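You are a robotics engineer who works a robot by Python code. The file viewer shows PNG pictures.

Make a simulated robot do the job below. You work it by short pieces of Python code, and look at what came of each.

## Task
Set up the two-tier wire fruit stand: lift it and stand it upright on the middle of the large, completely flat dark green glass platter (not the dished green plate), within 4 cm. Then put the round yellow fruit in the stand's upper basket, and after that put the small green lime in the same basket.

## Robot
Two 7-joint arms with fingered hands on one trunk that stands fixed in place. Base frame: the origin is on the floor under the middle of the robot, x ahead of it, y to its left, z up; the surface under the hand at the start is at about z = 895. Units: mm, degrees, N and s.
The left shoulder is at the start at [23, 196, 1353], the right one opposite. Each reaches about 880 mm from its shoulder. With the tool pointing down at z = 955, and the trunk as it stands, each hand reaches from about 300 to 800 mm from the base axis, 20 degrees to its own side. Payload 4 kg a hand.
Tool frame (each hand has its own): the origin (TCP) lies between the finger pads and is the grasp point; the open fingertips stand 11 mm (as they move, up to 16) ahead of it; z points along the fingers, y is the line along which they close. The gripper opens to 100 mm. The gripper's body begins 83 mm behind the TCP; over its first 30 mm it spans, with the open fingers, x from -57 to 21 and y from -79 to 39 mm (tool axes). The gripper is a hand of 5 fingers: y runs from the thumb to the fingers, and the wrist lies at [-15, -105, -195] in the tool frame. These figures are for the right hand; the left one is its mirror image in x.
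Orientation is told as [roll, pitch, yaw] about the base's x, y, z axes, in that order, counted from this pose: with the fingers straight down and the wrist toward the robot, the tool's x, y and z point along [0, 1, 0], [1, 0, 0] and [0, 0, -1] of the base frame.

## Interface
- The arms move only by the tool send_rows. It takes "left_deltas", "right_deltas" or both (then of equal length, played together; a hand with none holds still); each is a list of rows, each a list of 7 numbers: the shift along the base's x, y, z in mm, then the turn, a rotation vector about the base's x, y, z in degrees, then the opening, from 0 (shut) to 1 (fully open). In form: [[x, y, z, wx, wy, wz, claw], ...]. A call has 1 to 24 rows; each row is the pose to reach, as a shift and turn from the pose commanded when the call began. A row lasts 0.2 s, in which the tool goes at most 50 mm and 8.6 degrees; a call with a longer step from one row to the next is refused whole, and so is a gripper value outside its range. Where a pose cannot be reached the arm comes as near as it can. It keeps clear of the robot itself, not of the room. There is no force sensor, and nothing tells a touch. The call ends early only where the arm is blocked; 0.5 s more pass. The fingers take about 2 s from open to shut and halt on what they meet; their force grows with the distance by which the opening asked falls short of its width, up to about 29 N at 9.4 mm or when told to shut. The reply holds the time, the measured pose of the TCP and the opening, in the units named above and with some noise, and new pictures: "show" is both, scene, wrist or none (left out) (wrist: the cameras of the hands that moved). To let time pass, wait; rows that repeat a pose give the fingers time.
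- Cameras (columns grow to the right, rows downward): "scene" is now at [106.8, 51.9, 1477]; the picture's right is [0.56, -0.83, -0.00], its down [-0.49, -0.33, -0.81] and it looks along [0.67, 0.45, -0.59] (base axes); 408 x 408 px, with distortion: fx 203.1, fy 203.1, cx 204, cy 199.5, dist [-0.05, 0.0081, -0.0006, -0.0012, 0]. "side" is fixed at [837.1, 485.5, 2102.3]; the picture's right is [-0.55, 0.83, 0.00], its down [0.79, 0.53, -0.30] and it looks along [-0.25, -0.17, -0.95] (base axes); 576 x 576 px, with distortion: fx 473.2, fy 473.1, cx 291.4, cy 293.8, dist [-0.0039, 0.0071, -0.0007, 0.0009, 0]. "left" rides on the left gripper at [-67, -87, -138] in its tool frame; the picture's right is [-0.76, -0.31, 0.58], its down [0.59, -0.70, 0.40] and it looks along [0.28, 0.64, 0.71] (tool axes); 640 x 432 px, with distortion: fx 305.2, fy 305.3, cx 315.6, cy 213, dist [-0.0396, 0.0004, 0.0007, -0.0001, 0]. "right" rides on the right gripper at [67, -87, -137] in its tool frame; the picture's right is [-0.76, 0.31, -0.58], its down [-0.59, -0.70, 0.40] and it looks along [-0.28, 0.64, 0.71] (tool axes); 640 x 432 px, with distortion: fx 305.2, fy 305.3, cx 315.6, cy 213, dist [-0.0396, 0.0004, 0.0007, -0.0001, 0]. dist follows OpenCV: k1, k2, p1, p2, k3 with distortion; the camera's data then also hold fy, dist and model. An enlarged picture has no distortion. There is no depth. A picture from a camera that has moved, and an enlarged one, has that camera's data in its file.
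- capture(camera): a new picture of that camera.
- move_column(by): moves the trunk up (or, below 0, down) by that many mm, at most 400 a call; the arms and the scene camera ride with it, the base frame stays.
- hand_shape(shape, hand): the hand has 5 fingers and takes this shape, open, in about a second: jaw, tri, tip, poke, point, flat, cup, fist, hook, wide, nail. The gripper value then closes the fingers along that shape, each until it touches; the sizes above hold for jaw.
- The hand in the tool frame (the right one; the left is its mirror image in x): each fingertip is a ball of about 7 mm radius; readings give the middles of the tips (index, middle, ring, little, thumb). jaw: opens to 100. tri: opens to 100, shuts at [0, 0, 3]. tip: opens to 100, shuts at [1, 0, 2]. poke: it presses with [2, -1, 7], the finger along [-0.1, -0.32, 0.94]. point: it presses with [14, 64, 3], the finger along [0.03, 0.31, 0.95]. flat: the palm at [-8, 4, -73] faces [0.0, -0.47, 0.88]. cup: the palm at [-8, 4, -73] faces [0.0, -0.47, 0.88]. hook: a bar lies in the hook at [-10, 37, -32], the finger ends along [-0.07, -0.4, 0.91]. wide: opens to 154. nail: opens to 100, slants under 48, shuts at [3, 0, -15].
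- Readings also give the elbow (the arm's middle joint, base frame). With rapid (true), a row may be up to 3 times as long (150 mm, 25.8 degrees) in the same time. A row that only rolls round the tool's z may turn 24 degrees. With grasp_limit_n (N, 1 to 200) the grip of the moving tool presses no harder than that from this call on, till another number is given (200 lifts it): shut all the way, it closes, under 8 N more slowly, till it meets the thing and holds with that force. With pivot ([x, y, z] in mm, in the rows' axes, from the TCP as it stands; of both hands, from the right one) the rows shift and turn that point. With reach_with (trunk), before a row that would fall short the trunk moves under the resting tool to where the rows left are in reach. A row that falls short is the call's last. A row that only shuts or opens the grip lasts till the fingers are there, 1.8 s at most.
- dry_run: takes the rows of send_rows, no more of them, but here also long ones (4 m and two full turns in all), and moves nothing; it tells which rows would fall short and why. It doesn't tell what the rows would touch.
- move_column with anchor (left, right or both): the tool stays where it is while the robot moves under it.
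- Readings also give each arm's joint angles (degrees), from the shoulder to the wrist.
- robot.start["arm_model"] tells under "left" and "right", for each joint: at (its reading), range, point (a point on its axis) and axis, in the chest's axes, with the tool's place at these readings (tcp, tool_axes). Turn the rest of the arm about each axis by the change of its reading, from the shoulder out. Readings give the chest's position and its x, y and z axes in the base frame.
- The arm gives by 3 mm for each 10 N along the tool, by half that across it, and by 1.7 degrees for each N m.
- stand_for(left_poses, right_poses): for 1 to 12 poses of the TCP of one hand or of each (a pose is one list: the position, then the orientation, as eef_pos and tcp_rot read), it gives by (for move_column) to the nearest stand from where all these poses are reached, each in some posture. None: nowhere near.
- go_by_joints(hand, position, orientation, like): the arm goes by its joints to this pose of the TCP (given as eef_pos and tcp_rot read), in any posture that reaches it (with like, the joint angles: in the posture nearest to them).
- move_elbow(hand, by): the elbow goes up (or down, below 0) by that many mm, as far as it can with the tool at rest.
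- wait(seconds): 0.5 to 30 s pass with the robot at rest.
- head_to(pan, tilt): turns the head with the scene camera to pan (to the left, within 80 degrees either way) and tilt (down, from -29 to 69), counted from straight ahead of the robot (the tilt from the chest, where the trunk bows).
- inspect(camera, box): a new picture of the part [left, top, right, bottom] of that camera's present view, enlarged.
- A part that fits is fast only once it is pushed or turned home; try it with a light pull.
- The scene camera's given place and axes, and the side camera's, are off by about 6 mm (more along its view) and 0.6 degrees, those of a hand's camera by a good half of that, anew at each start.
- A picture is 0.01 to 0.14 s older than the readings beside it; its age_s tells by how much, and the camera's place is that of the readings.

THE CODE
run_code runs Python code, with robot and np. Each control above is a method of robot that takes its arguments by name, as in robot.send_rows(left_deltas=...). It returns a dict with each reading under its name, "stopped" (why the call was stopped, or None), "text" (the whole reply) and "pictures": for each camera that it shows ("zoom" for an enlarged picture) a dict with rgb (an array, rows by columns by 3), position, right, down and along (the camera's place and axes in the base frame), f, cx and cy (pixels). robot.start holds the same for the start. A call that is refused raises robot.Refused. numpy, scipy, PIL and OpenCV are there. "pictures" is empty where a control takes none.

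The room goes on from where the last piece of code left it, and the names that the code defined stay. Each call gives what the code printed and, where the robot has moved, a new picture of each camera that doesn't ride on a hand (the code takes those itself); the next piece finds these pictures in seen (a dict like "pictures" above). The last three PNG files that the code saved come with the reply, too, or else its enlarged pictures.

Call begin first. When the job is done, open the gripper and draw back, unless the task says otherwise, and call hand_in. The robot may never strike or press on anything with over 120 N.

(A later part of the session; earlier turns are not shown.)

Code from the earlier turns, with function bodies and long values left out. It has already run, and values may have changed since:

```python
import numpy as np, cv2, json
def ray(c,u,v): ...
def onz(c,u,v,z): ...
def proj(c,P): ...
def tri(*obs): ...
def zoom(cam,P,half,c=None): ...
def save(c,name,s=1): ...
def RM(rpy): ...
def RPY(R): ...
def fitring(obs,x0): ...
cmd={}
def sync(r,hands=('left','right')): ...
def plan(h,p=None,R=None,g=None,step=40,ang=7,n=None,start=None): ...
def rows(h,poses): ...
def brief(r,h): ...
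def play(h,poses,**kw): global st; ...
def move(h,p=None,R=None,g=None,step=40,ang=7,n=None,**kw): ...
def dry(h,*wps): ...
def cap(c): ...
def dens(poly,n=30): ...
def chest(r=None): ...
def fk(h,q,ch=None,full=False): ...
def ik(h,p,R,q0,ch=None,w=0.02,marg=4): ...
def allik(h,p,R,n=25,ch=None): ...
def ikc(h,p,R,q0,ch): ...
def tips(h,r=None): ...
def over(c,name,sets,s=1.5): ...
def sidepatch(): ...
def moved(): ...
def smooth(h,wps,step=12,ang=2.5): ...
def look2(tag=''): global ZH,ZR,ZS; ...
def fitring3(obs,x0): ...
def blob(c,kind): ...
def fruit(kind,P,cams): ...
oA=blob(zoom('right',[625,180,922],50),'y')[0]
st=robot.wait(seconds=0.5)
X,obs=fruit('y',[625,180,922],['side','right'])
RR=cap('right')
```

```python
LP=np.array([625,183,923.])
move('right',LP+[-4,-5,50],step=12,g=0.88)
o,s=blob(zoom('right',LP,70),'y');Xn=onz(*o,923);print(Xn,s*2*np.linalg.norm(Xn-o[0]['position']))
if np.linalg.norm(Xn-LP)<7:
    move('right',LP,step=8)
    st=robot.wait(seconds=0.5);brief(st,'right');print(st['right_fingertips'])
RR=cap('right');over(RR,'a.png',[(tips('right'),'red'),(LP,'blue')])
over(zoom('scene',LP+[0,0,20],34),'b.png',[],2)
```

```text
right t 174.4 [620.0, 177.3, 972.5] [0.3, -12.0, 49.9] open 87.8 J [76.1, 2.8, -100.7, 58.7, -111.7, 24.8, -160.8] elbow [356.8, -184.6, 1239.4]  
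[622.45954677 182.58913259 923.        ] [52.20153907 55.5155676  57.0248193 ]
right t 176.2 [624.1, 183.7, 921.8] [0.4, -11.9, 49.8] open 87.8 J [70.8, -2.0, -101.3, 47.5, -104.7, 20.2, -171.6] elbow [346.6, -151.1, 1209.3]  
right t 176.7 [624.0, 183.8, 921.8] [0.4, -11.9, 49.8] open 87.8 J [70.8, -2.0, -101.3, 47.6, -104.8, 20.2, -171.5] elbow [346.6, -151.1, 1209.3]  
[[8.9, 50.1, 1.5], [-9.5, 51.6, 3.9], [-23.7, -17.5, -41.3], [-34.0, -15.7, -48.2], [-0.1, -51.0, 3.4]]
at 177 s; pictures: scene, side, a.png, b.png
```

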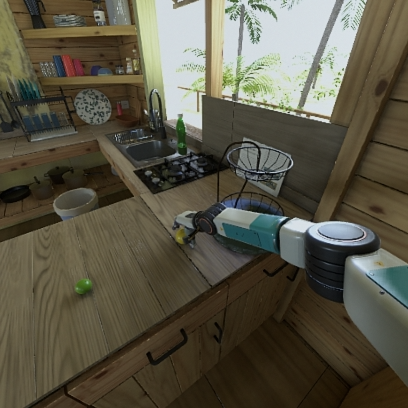

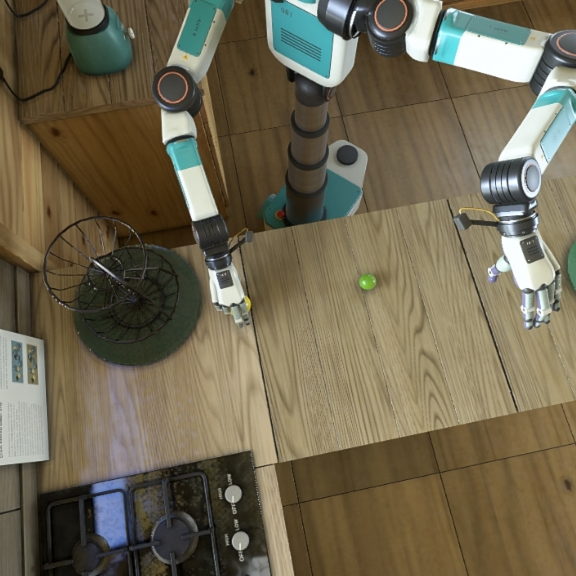

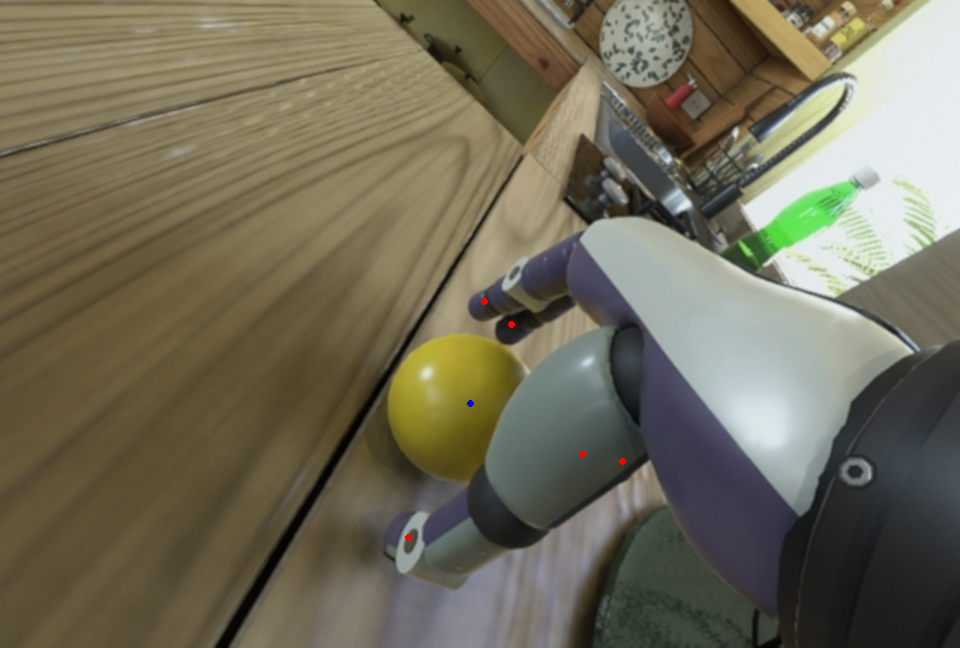

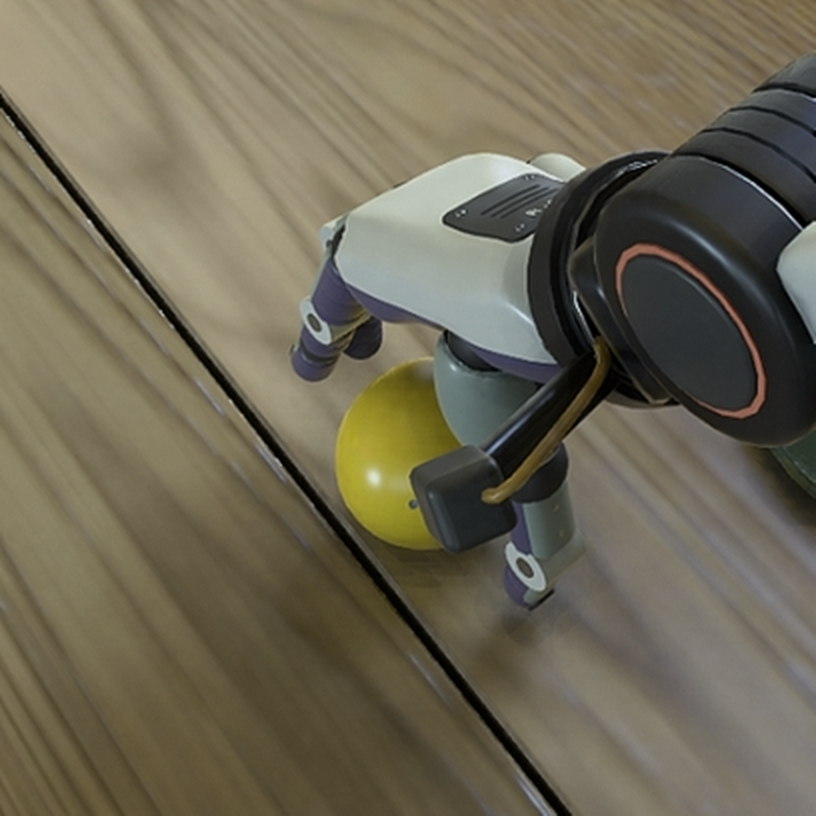

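```python
move('right',g=0.66,n=1,grasp_limit_n=12);print(st['right_fingertips'])
move('right',g=0.3,n=1);st=robot.wait(seconds=1);brief(st,'right');print(st['right_fingertips'])
move('right',LP+[-2,-2,45],step=8);st=robot.wait(seconds=0.7);brief(st,'right');print(st['right_fingertips'])
RR=cap('right');over(RR,'a.png',[(tips('right'),'red'),(cmd['right'][0],'blue')])
over(zoom('scene',LP+[0,0,50],34),'b.png',[],2)
```

```text
right t 177.9 [624.1, 183.7, 921.8] [0.4, -11.9, 49.8] open 68.0 J [70.8, -2.0, -101.4, 47.6, -104.8, 20.2, -171.5] elbow [346.6, -151.1, 1209.3]  
[[9.0, 38.7, 3.6], [-8.6, 38.9, 4.0], [-24.3, -16.3, -40.8], [-33.7, -15.7, -48.6], [0.5, -41.8, 2.8]]
right t 179.8 [623.7, 182.5, 922.1] [0.4, -11.9, 49.8] open 46.4 J [70.9, -1.8, -101.5, 48.1, -105.4, 20.3, -170.7] elbow [343.4, -153.5, 1210.5]  
right t 180.8 [623.9, 182.4, 922.2] [0.4, -11.9, 49.8] open 45.6 J [70.9, -1.8, -101.5, 48.1, -105.4, 20.3, -170.7] elbow [343.4, -153.5, 1210.5]  
[[8.5, 27.7, 3.8], [-8.7, 28.2, 4.0], [-23.1, -20.3, -54.8], [-31.6, -16.9, -63.3], [-0.1, -33.7, 2.7]]
right t 182.4 [623.0, 179.3, 968.5] [0.4, -11.9, 49.8] open 45.6 J [75.8, 1.8, -101.1, 56.9, -110.4, 24.2, -162.1] elbow [353.6, -177.2, 1233.9]  
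right t 183.1 [623.2, 179.7, 968.8] [0.4, -11.9, 49.8] open 45.6 J [75.8, 1.7, -101.1, 56.8, -110.2, 24.2, -162.3] elbow [353.6, -177.2, 1233.9]  
[[8.5, 27.7, 3.8], [-8.7, 28.2, 4.0], [-23.1, -20.3, -54.8], [-31.6, -16.9, -63.3], [-0.1, -33.7, 2.7]]
at 183 s; pictures: scene, side, a.png, b.png
```

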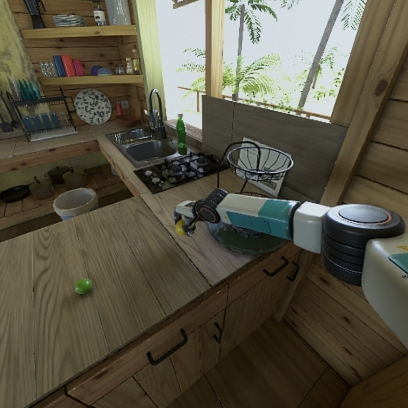

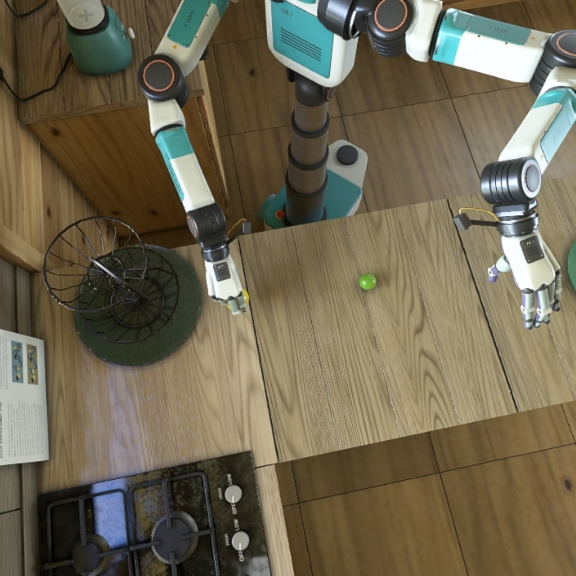

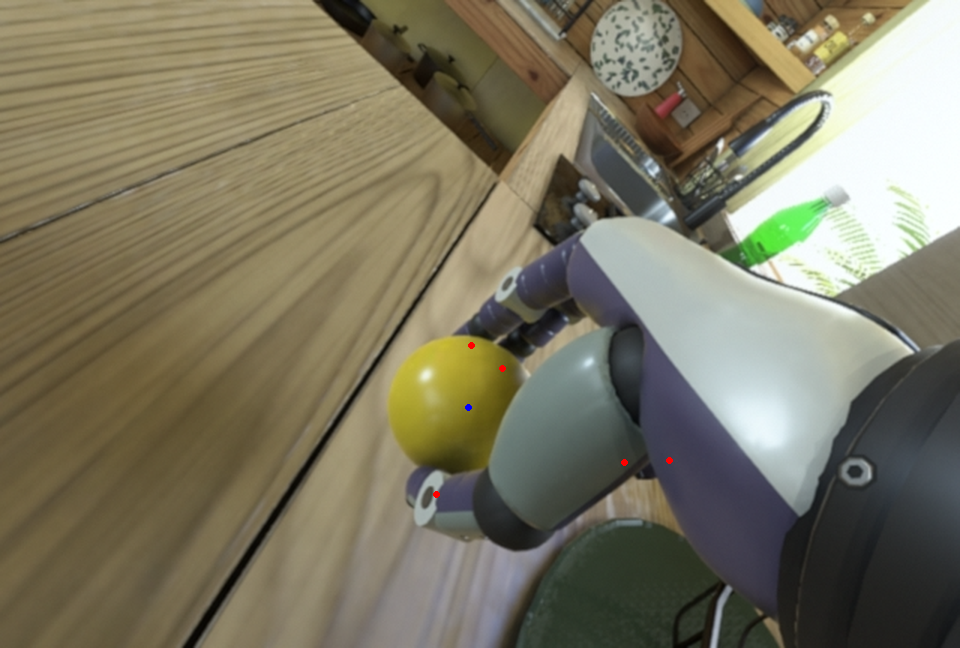

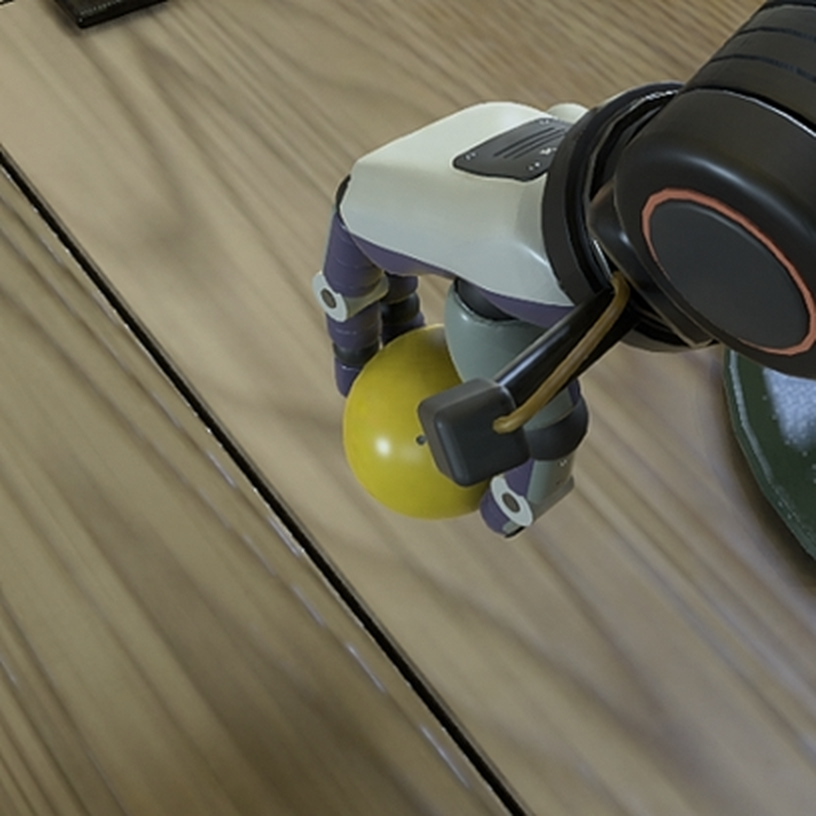

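```python
WP=[([590,140,1150],[0,-12,35]),([590,40,1290],[0,-12,20]),([680,-100,1285],[0,-12,15]),([788,-91,1270],[0,-12,18])]
dry('right',*WP,([788,-91,1155],[0,-12,18]))
play('right',smooth('right',WP,step=25,ang=5))
st=robot.wait(seconds=0.5);brief(st,'right');print(st['right_fingertips'])
RR=cap('right');over(RR,'a.png',[(np.array([[765,-57,1122.],[765,-57,1200],[788,-91,1125]]),'red')])
ZH=zoom('scene',[765,-57,1200],50);over(ZH,'b.png',[],2)
ZS=robot.inspect(camera='side',box=[10,170,190,350])['pictures']['zoom'];save(ZS,'c.png',1.5)
```

```text
every row is in reach
right fingertips at the last pose, as now bent (base frame): [[811.0, -74.0, 1157.0], [818.0, -91.0, 1157.0], [765.0, -123.0, 1204.0], [769.0, -131.0, 1213.0], [756.0, -102.0, 1145.0]]
right t 190.5 [788.5, -91.2, 1269.4] [0.2, -12.1, 18.2] open 45.9 J [97.8, 15.0, -82.0, 40.0, -99.6, 52.7, -171.3] elbow [362.7, -257.9, 1376.1]  
right t 191.0 [788.4, -91.2, 1269.4] [0.2, -12.2, 18.1] open 45.9 J [97.8, 15.1, -82.1, 40.2, -99.7, 52.6, -171.1] elbow [362.7, -257.9, 1376.1]  
[[8.5, 27.7, 3.8], [-8.9, 27.7, 4.6], [-23.1, -20.3, -54.8], [-31.6, -16.9, -63.3], [0.2, -34.1, 3.3]]
at 191 s; pictures: scene, side, a.png, b.png, c.png
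```

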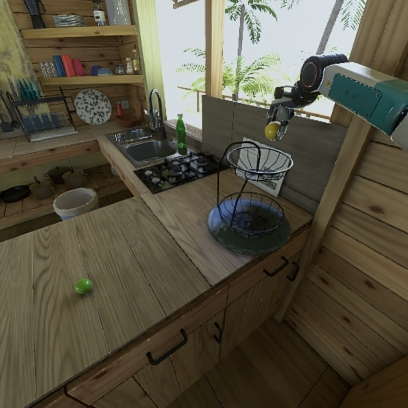

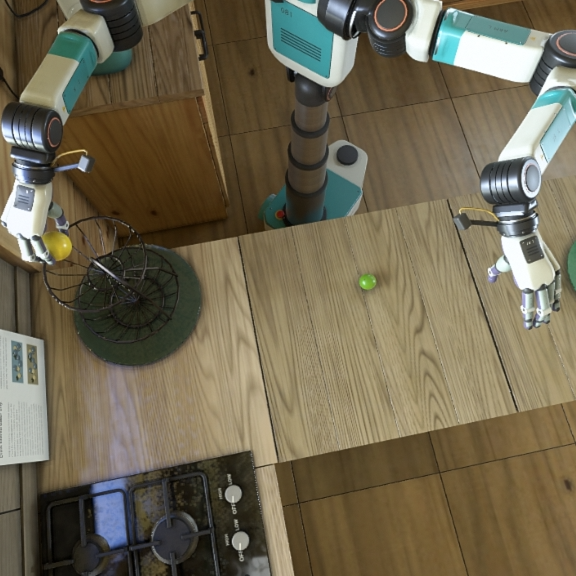

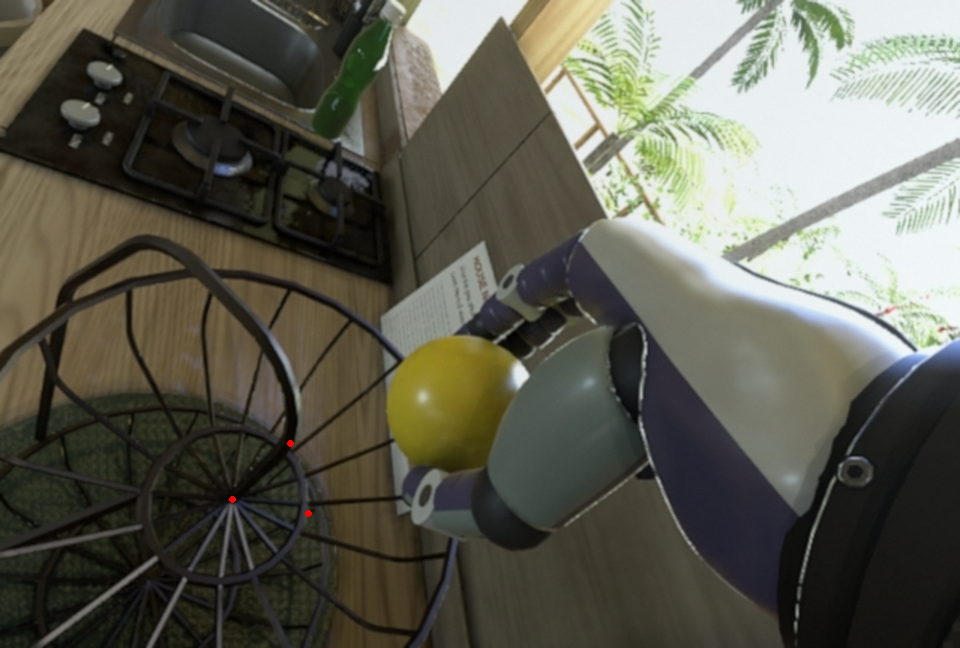

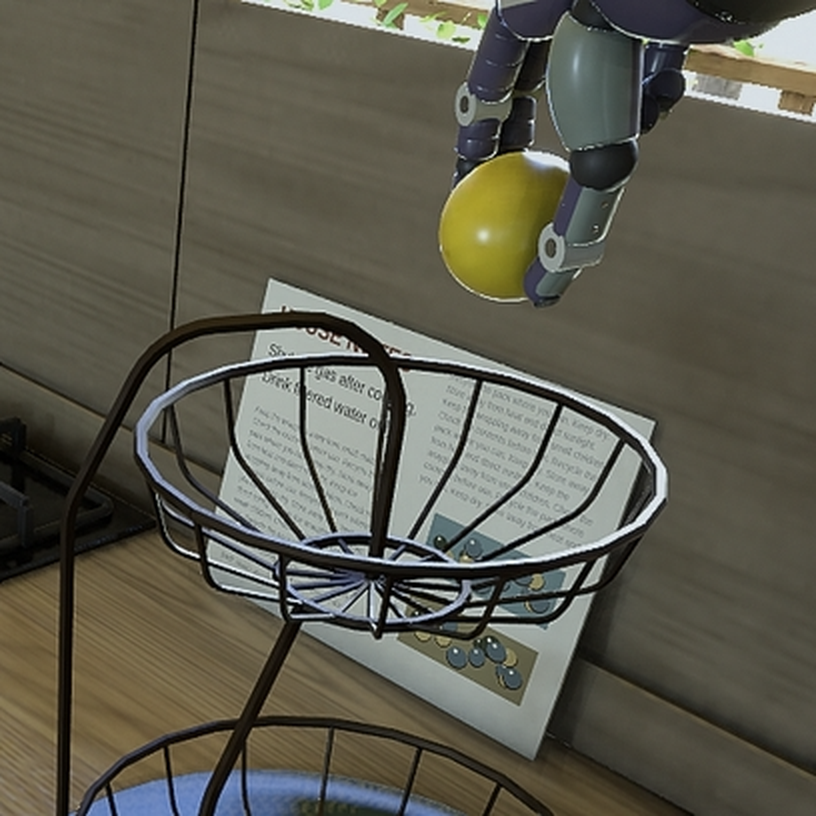

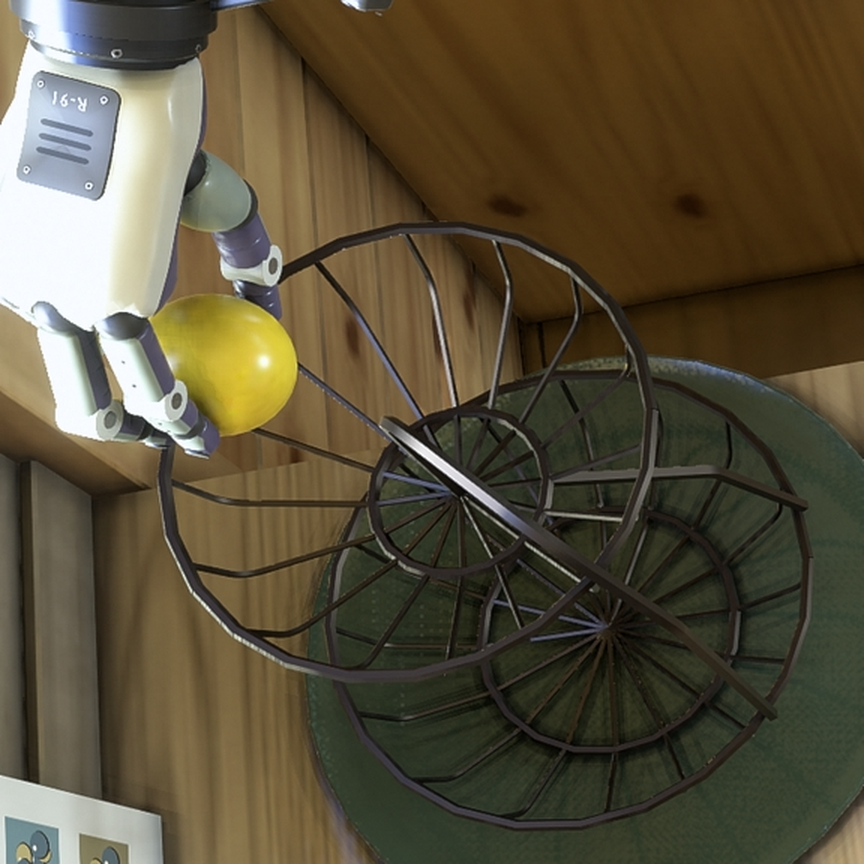

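```python
def look3():
    global RR,ZH,ZS
    RR=cap('right');over(RR,'a.png',[(np.array([[765,-57,1122.]]),'red')])
    ZH=zoom('scene',[765,-57,1170],42);over(ZH,'b.png',[],2)
    ZS=robot.inspect(camera='side',box=[20,180,200,360])['pictures']['zoom'];save(ZS,'c.png',1.5)
move('right',[788,-92,1200],step=12)
move('right',[788,-92,1160],step=6)
st=robot.wait(seconds=0.5);brief(st,'right');print(st['right_fingertips'])
look3()
```

```text
right t 192.6 [787.5, -93.4, 1199.0] [0.2, -12.3, 17.9] open 46.0 J [92.0, 17.6, -84.3, 45.1, -103.0, 46.6, -167.2] elbow [355.1, -270.2, 1341.8]  
right t 194.5 [786.5, -92.9, 1161.7] [0.1, -12.2, 18.1] open 45.8 J [88.9, 17.9, -85.4, 45.9, -104.7, 43.2, -165.8] elbow [359.3, -274.1, 1324.5]  
right t 195.0 [786.3, -92.9, 1161.6] [0.1, -12.2, 18.1] open 45.8 J [88.9, 17.9, -85.4, 45.9, -104.7, 43.3, -165.8] elbow [359.3, -274.1, 1324.5]  
[[8.5, 27.7, 3.8], [-9.5, 27.8, 3.4], [-23.1, -20.3, -54.8], [-31.6, -16.9, -63.3], [1.2, -34.7, 3.2]]
at 195 s; pictures: scene, side, a.png, b.png, c.png
```

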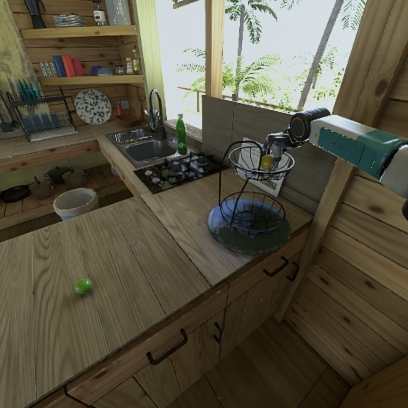

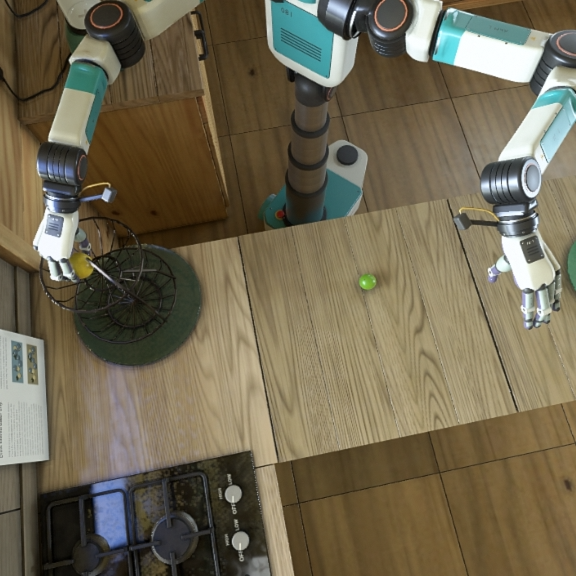

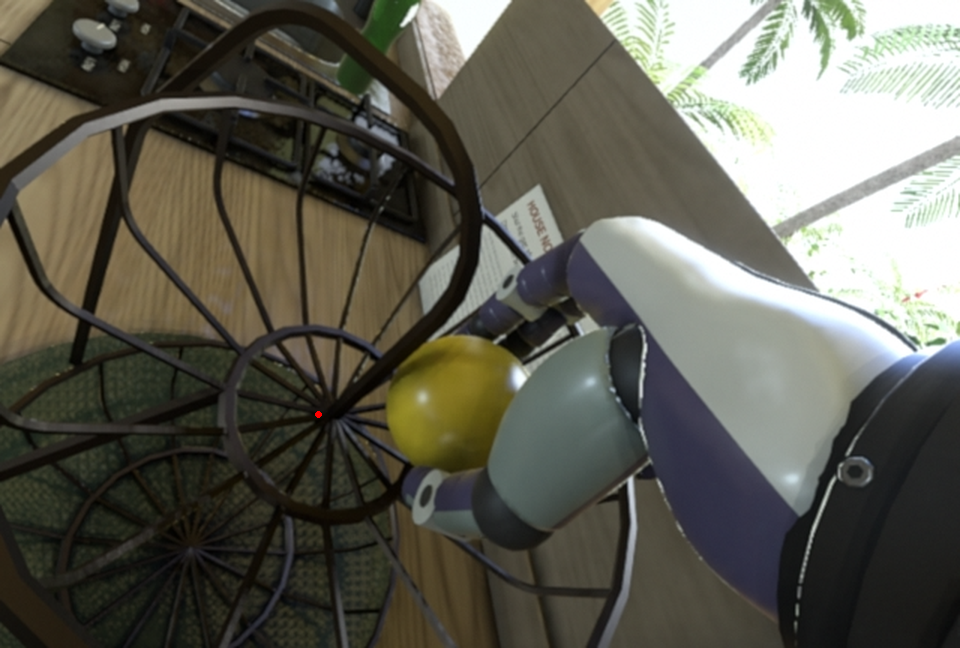

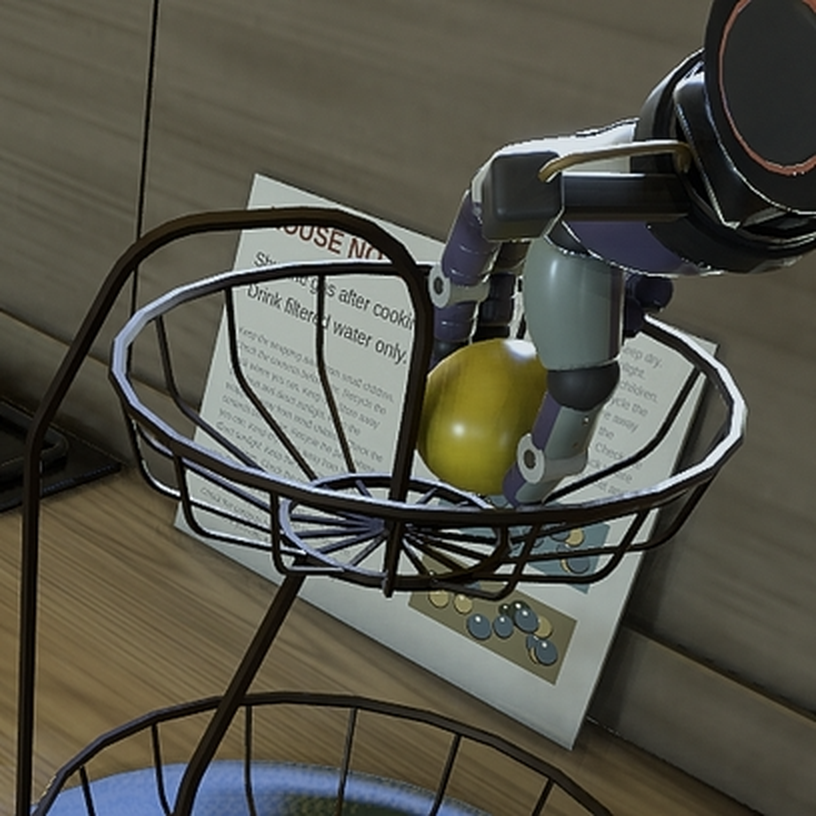

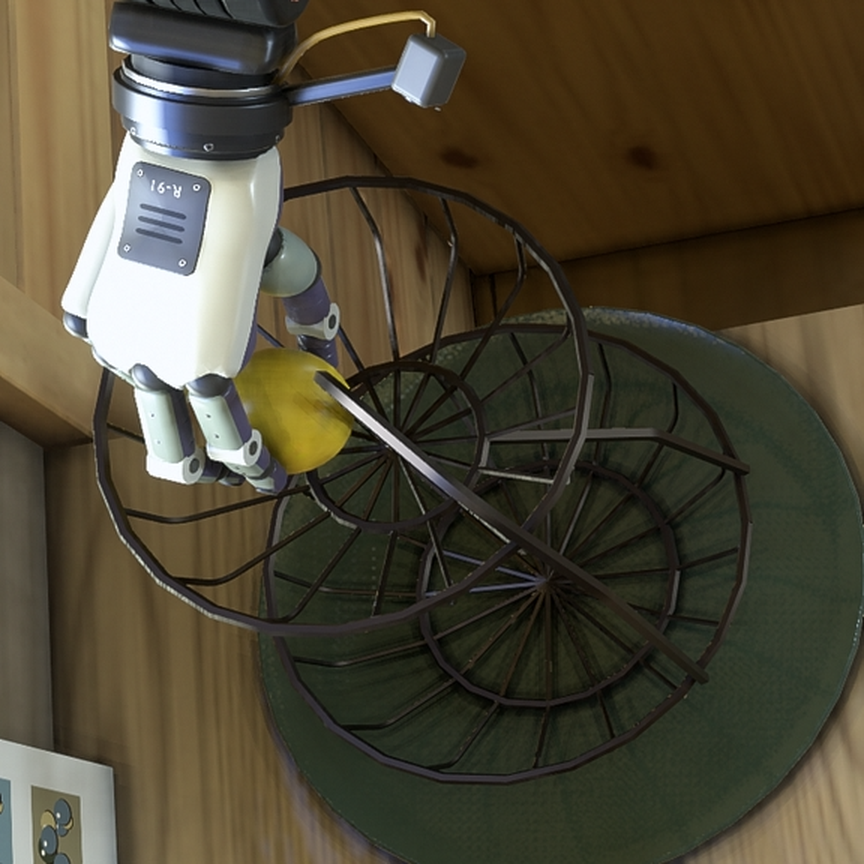

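```python
print('base',onz(ZS,545/1.5,580/1.5,904),'upper',onz(ZS,394/1.5,447/1.5,1122.4))
move('right',[786.5,-92,1162.5])
move('right',g=0.56,n=1);print(st['right_fingertips'])
move('right',g=0.68,n=1);print(st['right_fingertips'])
st=robot.wait(seconds=1.5);brief(st,'right')
look3()
```

```text
base [768.57980479 -61.46562381 904.        ] upper [ 769.82235936  -60.38562232 1122.4       ]
right t 195.7 [786.3, -91.9, 1162.4] [0.2, -12.2, 18.1] open 45.8 J [89.1, 18.3, -85.5, 46.6, -104.9, 43.5, -165.3] elbow [361.9, -274.1, 1326.0]  
right t 197.2 [785.5, -92.3, 1162.8] [0.2, -12.2, 18.1] open 54.1 J [89.1, 18.2, -85.4, 46.6, -104.9, 43.5, -165.3] elbow [361.9, -274.1, 1326.0]  
[[9.2, 33.4, 3.9], [-8.4, 34.1, 3.5], [-23.0, -20.6, -52.6], [-32.4, -18.5, -60.5], [-1.3, -38.9, 3.1]]
right t 198.0 [785.5, -92.4, 1162.6] [0.2, -12.2, 18.1] open 69.4 J [89.1, 18.2, -85.4, 46.6, -104.9, 43.5, -165.3] elbow [361.9, -274.1, 1326.0]  
[[9.6, 41.3, 3.6], [-8.9, 41.0, 3.4], [-24.1, -15.9, -41.7], [-32.8, -15.8, -49.0], [-0.2, -41.9, 2.9]]
right t 199.5 [785.5, -92.4, 1162.6] [0.2, -12.2, 18.1] open 69.4 J [89.1, 18.3, -85.4, 46.6, -104.9, 43.5, -165.3] elbow [361.9, -274.1, 1326.0]
at 200 s; pictures: scene, side, a.png, b.png, c.png
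```

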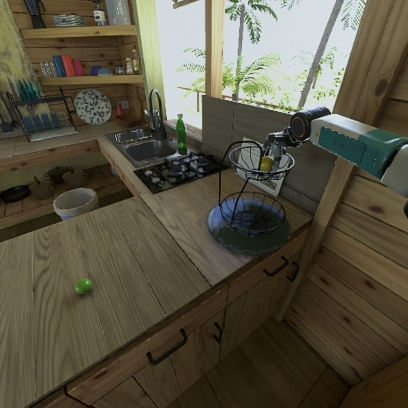

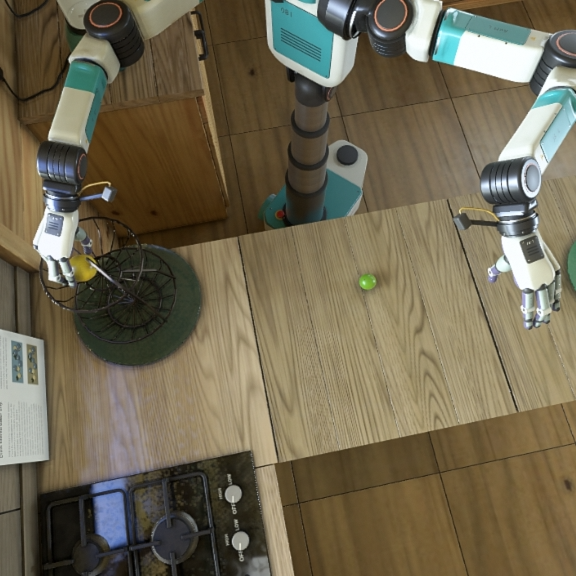

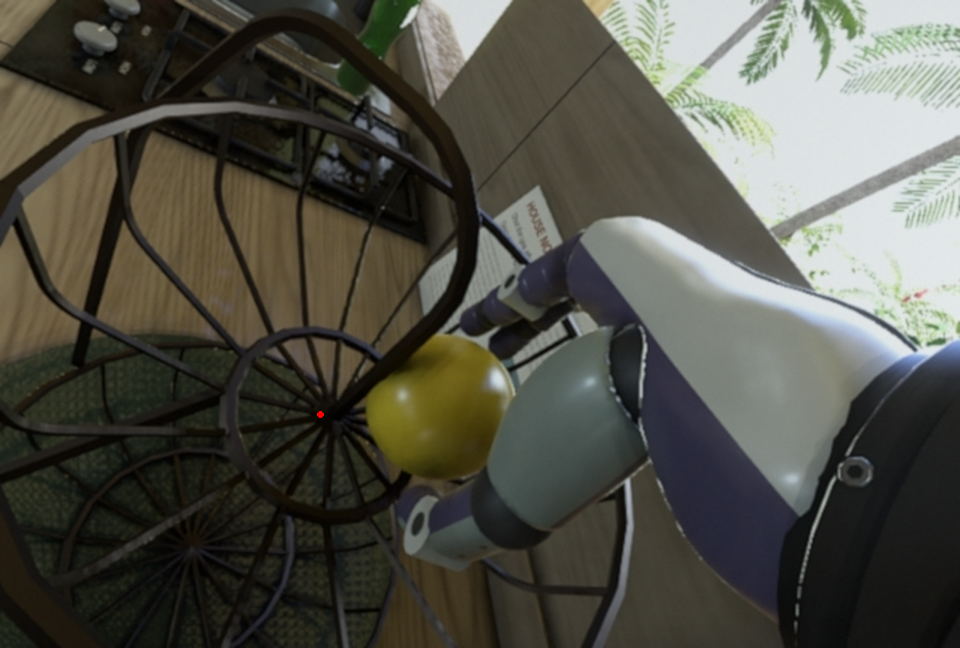

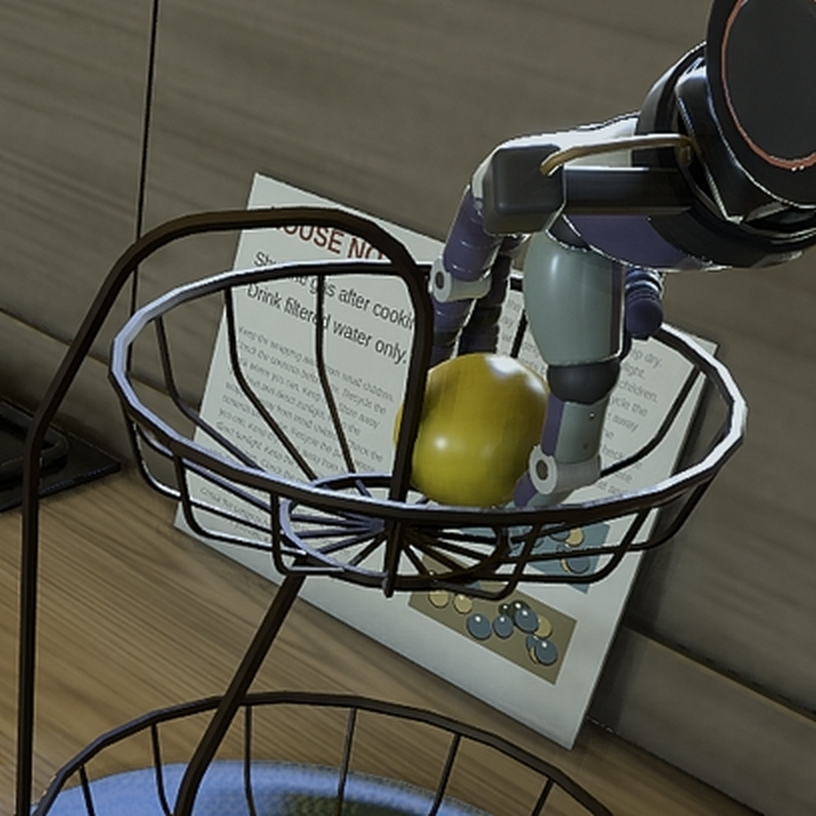

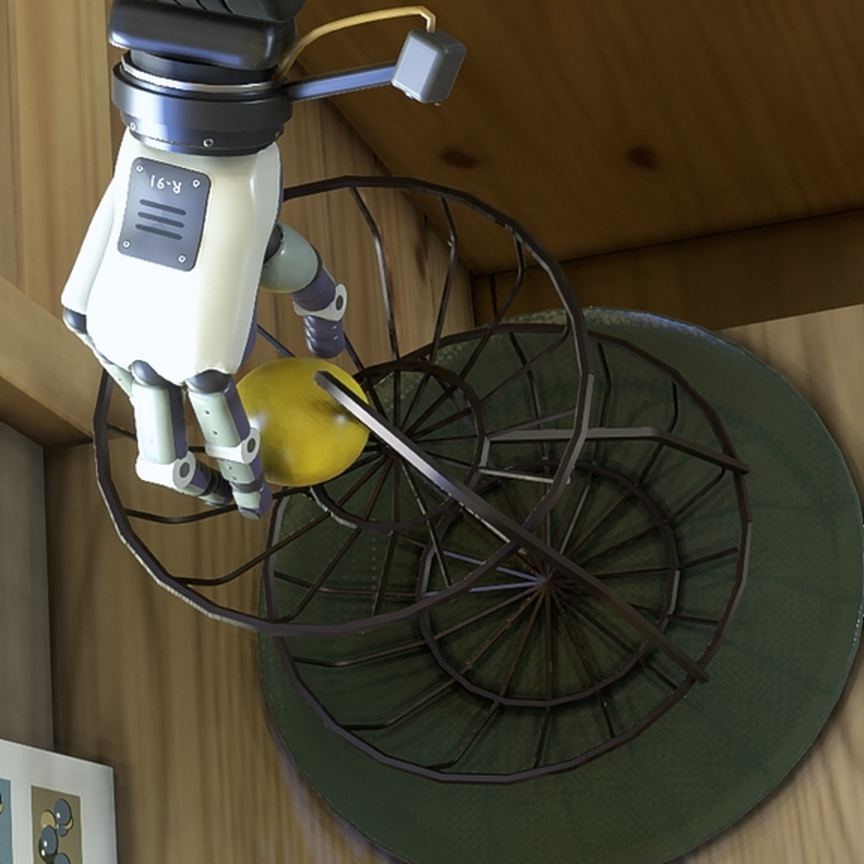

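```python
move('right',[786,-94,1200],step=6)
move('right',[786,-96,1290],step=15)
move('right',[660,-90,1290],[0,-12,12],step=25)
st=robot.wait(seconds=1)
look3()
XL,obs=fruit('y',[785,-85,1155],['side','scene'])
XG,obs=fruit('g',[381,424,916],['side','scene'])
```

```text
right t 201.5 [785.4, -94.7, 1200.0] [0.2, -12.2, 18.1] open 69.4 J [92.1, 18.4, -84.5, 46.5, -103.3, 46.8, -166.5] elbow [357.0, -277.5, 1340.9]  
right t 203.3 [785.7, -95.8, 1289.9] [0.2, -12.2, 18.1] open 69.4 J [99.6, 15.1, -81.5, 39.3, -98.7, 54.4, -172.3] elbow [362.3, -255.3, 1386.4]  
right t 205.0 [659.6, -89.8, 1290.7] [0.0, -11.7, 12.2] open 69.4 J [106.1, 35.2, -91.4, 88.1, -112.1, 62.0, -132.1] elbow [310.3, -366.9, 1410.2]  
[ 785.6  -86.4 1156. ] [1.4, 1.4] [array([56.1, 56.8, 58.5]), array([43.5, 49.9, 54. ])]
[385.  424.8 912.7] [3.0, 3.0] [array([41.1, 42.3, 43.6]), array([39.7, 42.2, 43.4])]
at 206 s; pictures: scene, side, a.png, b.png, c.png
```

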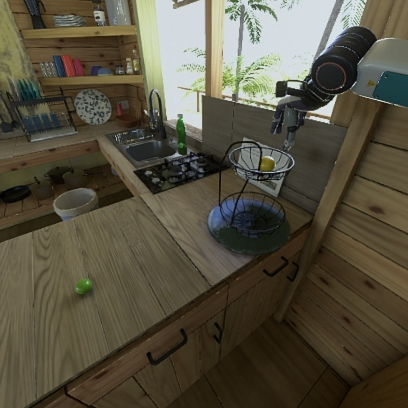

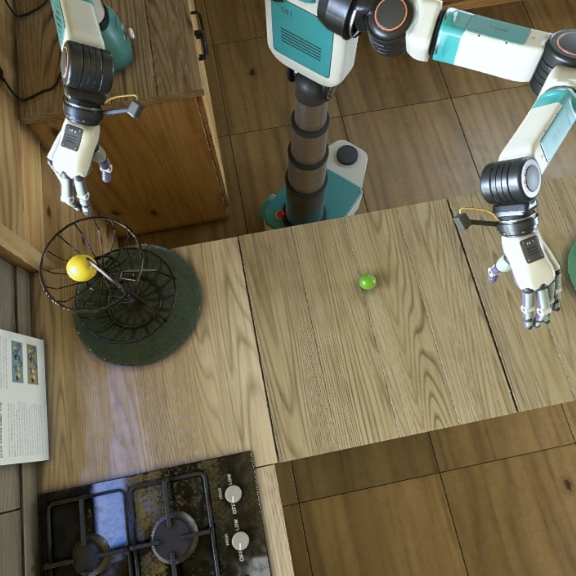

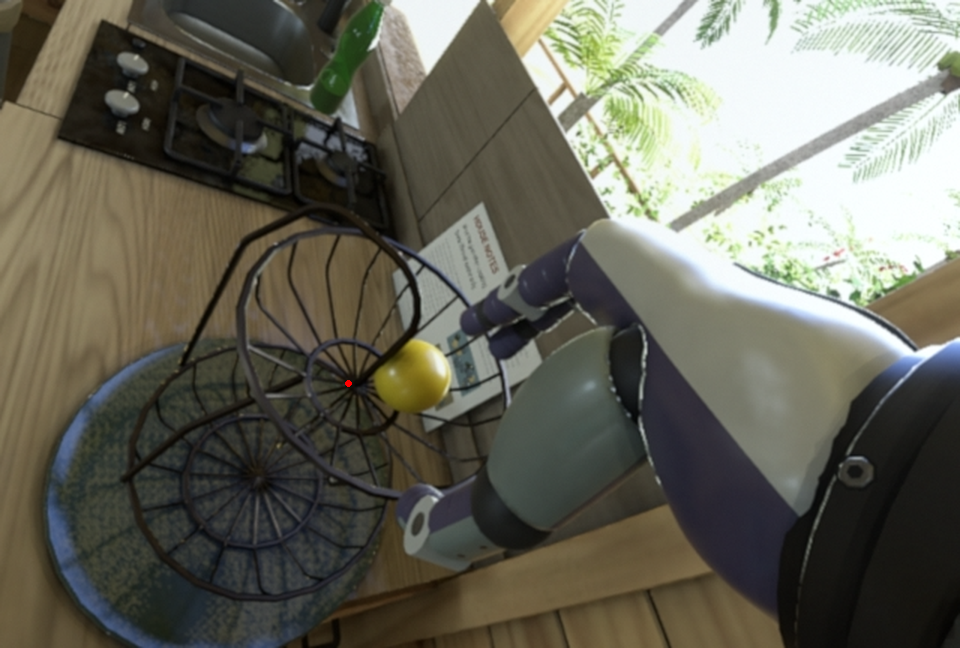

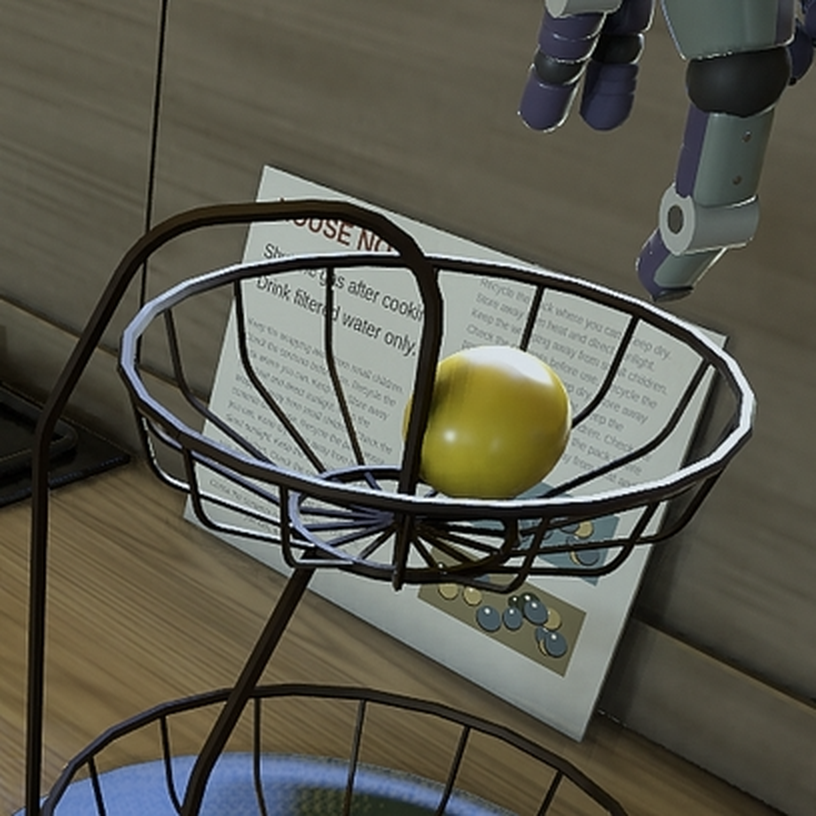

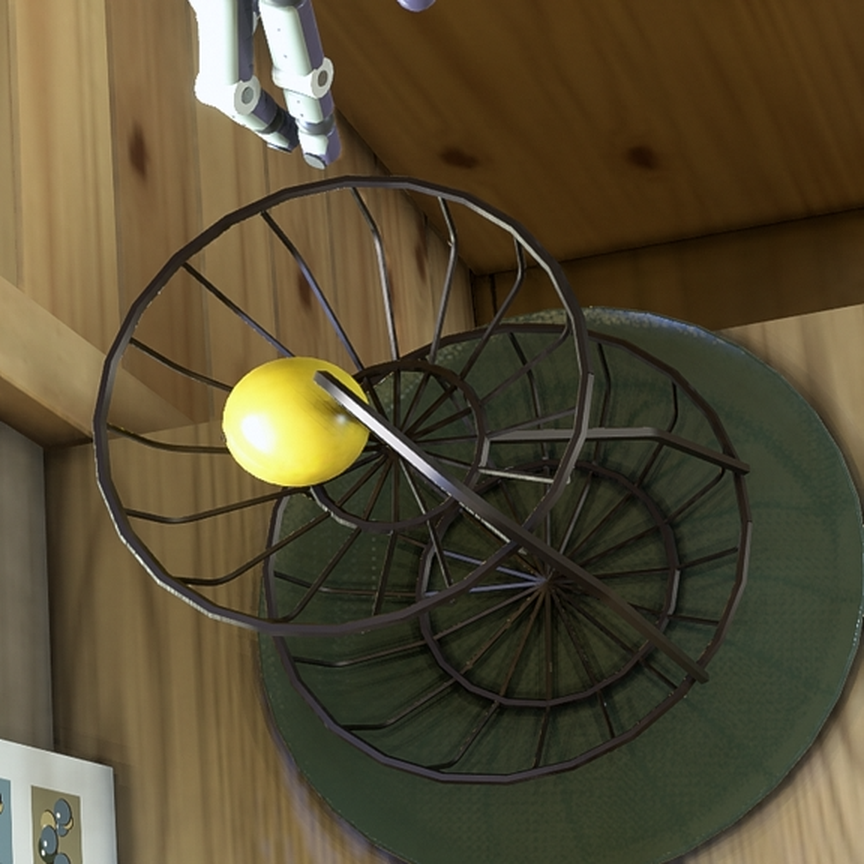

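```python
SC=np.array([769.3,-61.]);LEM=XL.copy()
prof=np.array([(0,1122),(1,1165),(4,1203),(13,1219),(22,1228),(37,1236),(55,1237),(78,1233),(98,1224),(114,1206),(135,1142)],float)
pr=dens(prof,8);ARCH=np.c_[np.full(len(pr),SC[0]),SC[1]+pr[:,0],pr[:,1]]
wall=dens([(0,1123),(40,1130),(85,1146),(93,1152),(102,1184)],25)
def handpts(h,w=32):
    S=[]
    def seg(a,b,ra,rb,n=5):
        for t in np.linspace(0,1,n): S.append([*(np.array(a)*(1-t)+np.array(b)*t),ra*(1-t)+rb*t])
    for x in (9,-9):
        seg((x,w,4),(x,w+17,-29),7,9);seg((x,w+17,-29),(x,36,-72),9,11)
    seg((0,-w,3),(-2,-w-8,-14),7,9);seg((-2,-w-8,-14),(-6,-48,-46),9,13);seg((-6,-48,-46),(-2,-40,-75),13,18)
    for x in (-27,-43):
        seg((x,30,-72),(x,15,-32),10,9);seg((x,15,-32),(x+6,-17,-42),9,8)
    for x in (8,-15,-40):
        seg((x,28,-85),(x*0.6-6,-50,-115),16,22)
    seg((-12,-62,-135),(-15,-105,-195),42,48);seg((20,-80,-140),(67,-87,-137),10,22)
    S=np.array(S)
    if h=='left': S[:,0]*=-1
    return S
def clear(h,p,R,w=32,lime=True):
    S=handpts(h,w)
    if lime: S=np.r_[S,[[0,0,0,21]]]
    P=p+S[:,:3]@R.T;r=S[:,3]
    da=(np.linalg.norm(P[:,None]-ARCH[None],axis=2).min(1)-r-4.5).min()
    rz=np.c_[np.linalg.norm(P[:,:2]-SC,axis=1),P[:,2]]
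    dw=(np.linalg.norm(rz[:,None]-wall[None],axis=2).min(1)-r-2).min()
    dl=(np.linalg.norm(P-LEM,axis=1)-r-29).min()
    return np.array([da,dw,dl])
from scipy.optimize import differential_evolution
def wristd(h,p,R):
    sh=np.array([24,196 if h=='left' else -196,1332.]);return np.linalg.norm(p+R@np.array([15 if h=='left' else -15,-105,-195.])-sh)
def cost(x,h):
    p=x[:3];R=RM(x[3:6]);c=clear(h,p,R)
    c2=min(clear(h,p-R[:,2]*k,R).min() for k in (15,30,50))
    r=np.linalg.norm(p[:2]-SC);drop=p[2]-(1148.5+0.4*(r-31))
    return drop+0.1*r+10*np.maximum(0,6-c).sum()+10*max(0,6-c2)+3*max(0,wristd(h,p,R)-645)+0.03*abs(x[3])
for h in ('right','left'):
    s=differential_evolution(cost,[(690,830),(-130,10),(1145,1200),(-25,25),(-35,5),(-80,70)],args=(h,),seed=1,maxiter=35,popsize=10,polish=False)
    x=s.x;print(h,x.round(1),s.fun,clear(h,x[:3],RM(x[3:6])).round(1),wristd(h,x[:3],RM(x[3:6])))
```

```text
right [ 7.3520e+02 -1.0880e+02  1.1675e+03  8.0000e-01 -1.7800e+01 -4.3900e+01] 13.776795292655953 [34.1  6.   6.4] 612.6263684805443
left [ 726.   -95.9 1166.3    9.   -15.7  -64. ] 13.80216578936571 [ 9.9  6.  11.2] 640.9345074704588
at 206 s; pictures: none, as the robot has not moved
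```

```python
REL=np.array([735,-109,1168.]);RELO=[0,-18,-44]
dry('right',([540,100,1200],[0,-10,35]),([400,390,1040],[0,-7,65]),([385,425,917],[0,-7,65]),([400,390,1040],[0,-7,65]),([540,100,1260],[0,-10,20]),([700,-110,1290],RELO),(REL,RELO))
for q in allik('right',[385,425,917],RM([0,-7,65]),15): print(q.round(),fk('right',q,full=True)[2][3].round())
```

```text
right hand would fall short: row 8, 9, 10 (row 8: joint 2 at its end (1 is at the shoulder); short by 11.0 mm and 0.0 degrees; another posture of the arm reaches the last pose; with reach_with the robot looks for a place from which the rows are in reach)
right fingertips at the last pose, as now bent (base frame): [[769.0, -131.0, 1177.0], [757.0, -144.0, 1177.0], [697.0, -107.0, 1202.0], [689.0, -112.0, 1209.0], [706.0, -82.0, 1152.0]]
at 206 s; pictures: scene, side
```

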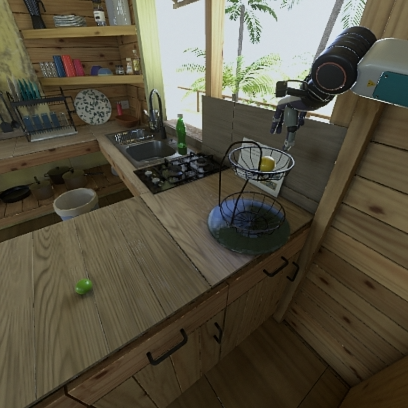

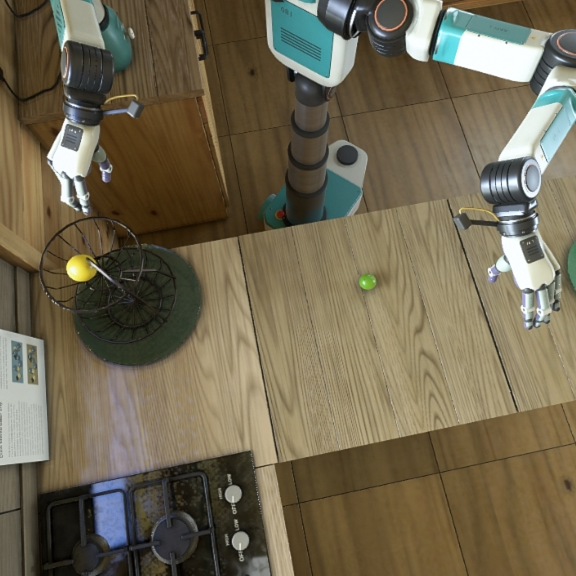

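```python
cp,cR=chest()
for yw in (75,85,95,105):
    for dz in (0,-80):
        q,e=ikc('right',np.array([385,425,917.]),RM([0,-9,yw]),np.array([70,-18,-95,60,-110,20,-150.]),(cp+[0,0,dz],cR));print(yw,dz,q.round(),round(e,1))
for yw in (85,95):
    dry('right',([540,100,1200],[0,-10,35]),([400,370,1040],[0,-9,yw]),([385,425,917],[0,-9,yw]),([400,370,1040],[0,-9,yw]),([540,100,1260],[0,-10,20]),([700,-110,1290],RELO),(REL,RELO))
```

```text
75 0 [  55.  -22.  -91.   55. -131.   34. -171.] 26.8
75 -80 [  65.  -22.  -90.   62. -126.   40. -166.] 17.1
85 0 [  66.  -22. -106.   57. -116.   24. -171.] 40.3
85 -80 [  75.  -22. -102.   62. -108.   30. -171.] 27.6
95 0 [  73.  -22. -115.   61. -110.   17. -171.] 65.1
95 -80 [  83.  -22. -112.   67. -101.   21. -171.] 55.4
105 0 [  78.  -22. -122.   65. -109.   10. -171.] 92.9
105 -80 [  88.  -22. -118.   71. -100.   13. -171.] 86.0
right hand would fall short: row 7, 8, 9, 10, 11 (row 7: joint 7 at its end (1 is at the shoulder); short by 21.0 mm and 3.0 degrees; another posture of the arm reaches the last pose; with reach_with the robot looks for a place from which the rows are in reach)
right fingertips at the last pose, as now bent (base frame): [[769.0, -131.0, 1177.0], [757.0, -144.0, 1177.0], [697.0, -107.0, 1202.0], [689.0, -112.0, 1209.0], [706.0, -82.0, 1152.0]]
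right hand would fall short: row 7, 8, 9, 10, 11, 12 (row 7: joint 7 at its end (1 is at the shoulder); short by 84.0 mm and 15.0 degrees; another posture of the arm reaches the last pose; with reach_with the robot looks for a place from which the rows are in reach)
right fingertips at the last pose, as now bent (base frame): [[769.0, -131.0, 1177.0], [757.0, -144.0, 1177.0], [697.0, -107.0, 1202.0], [689.0, -112.0, 1209.0], [706.0, -82.0, 1152.0]]
at 206 s; pictures: scene, side
```

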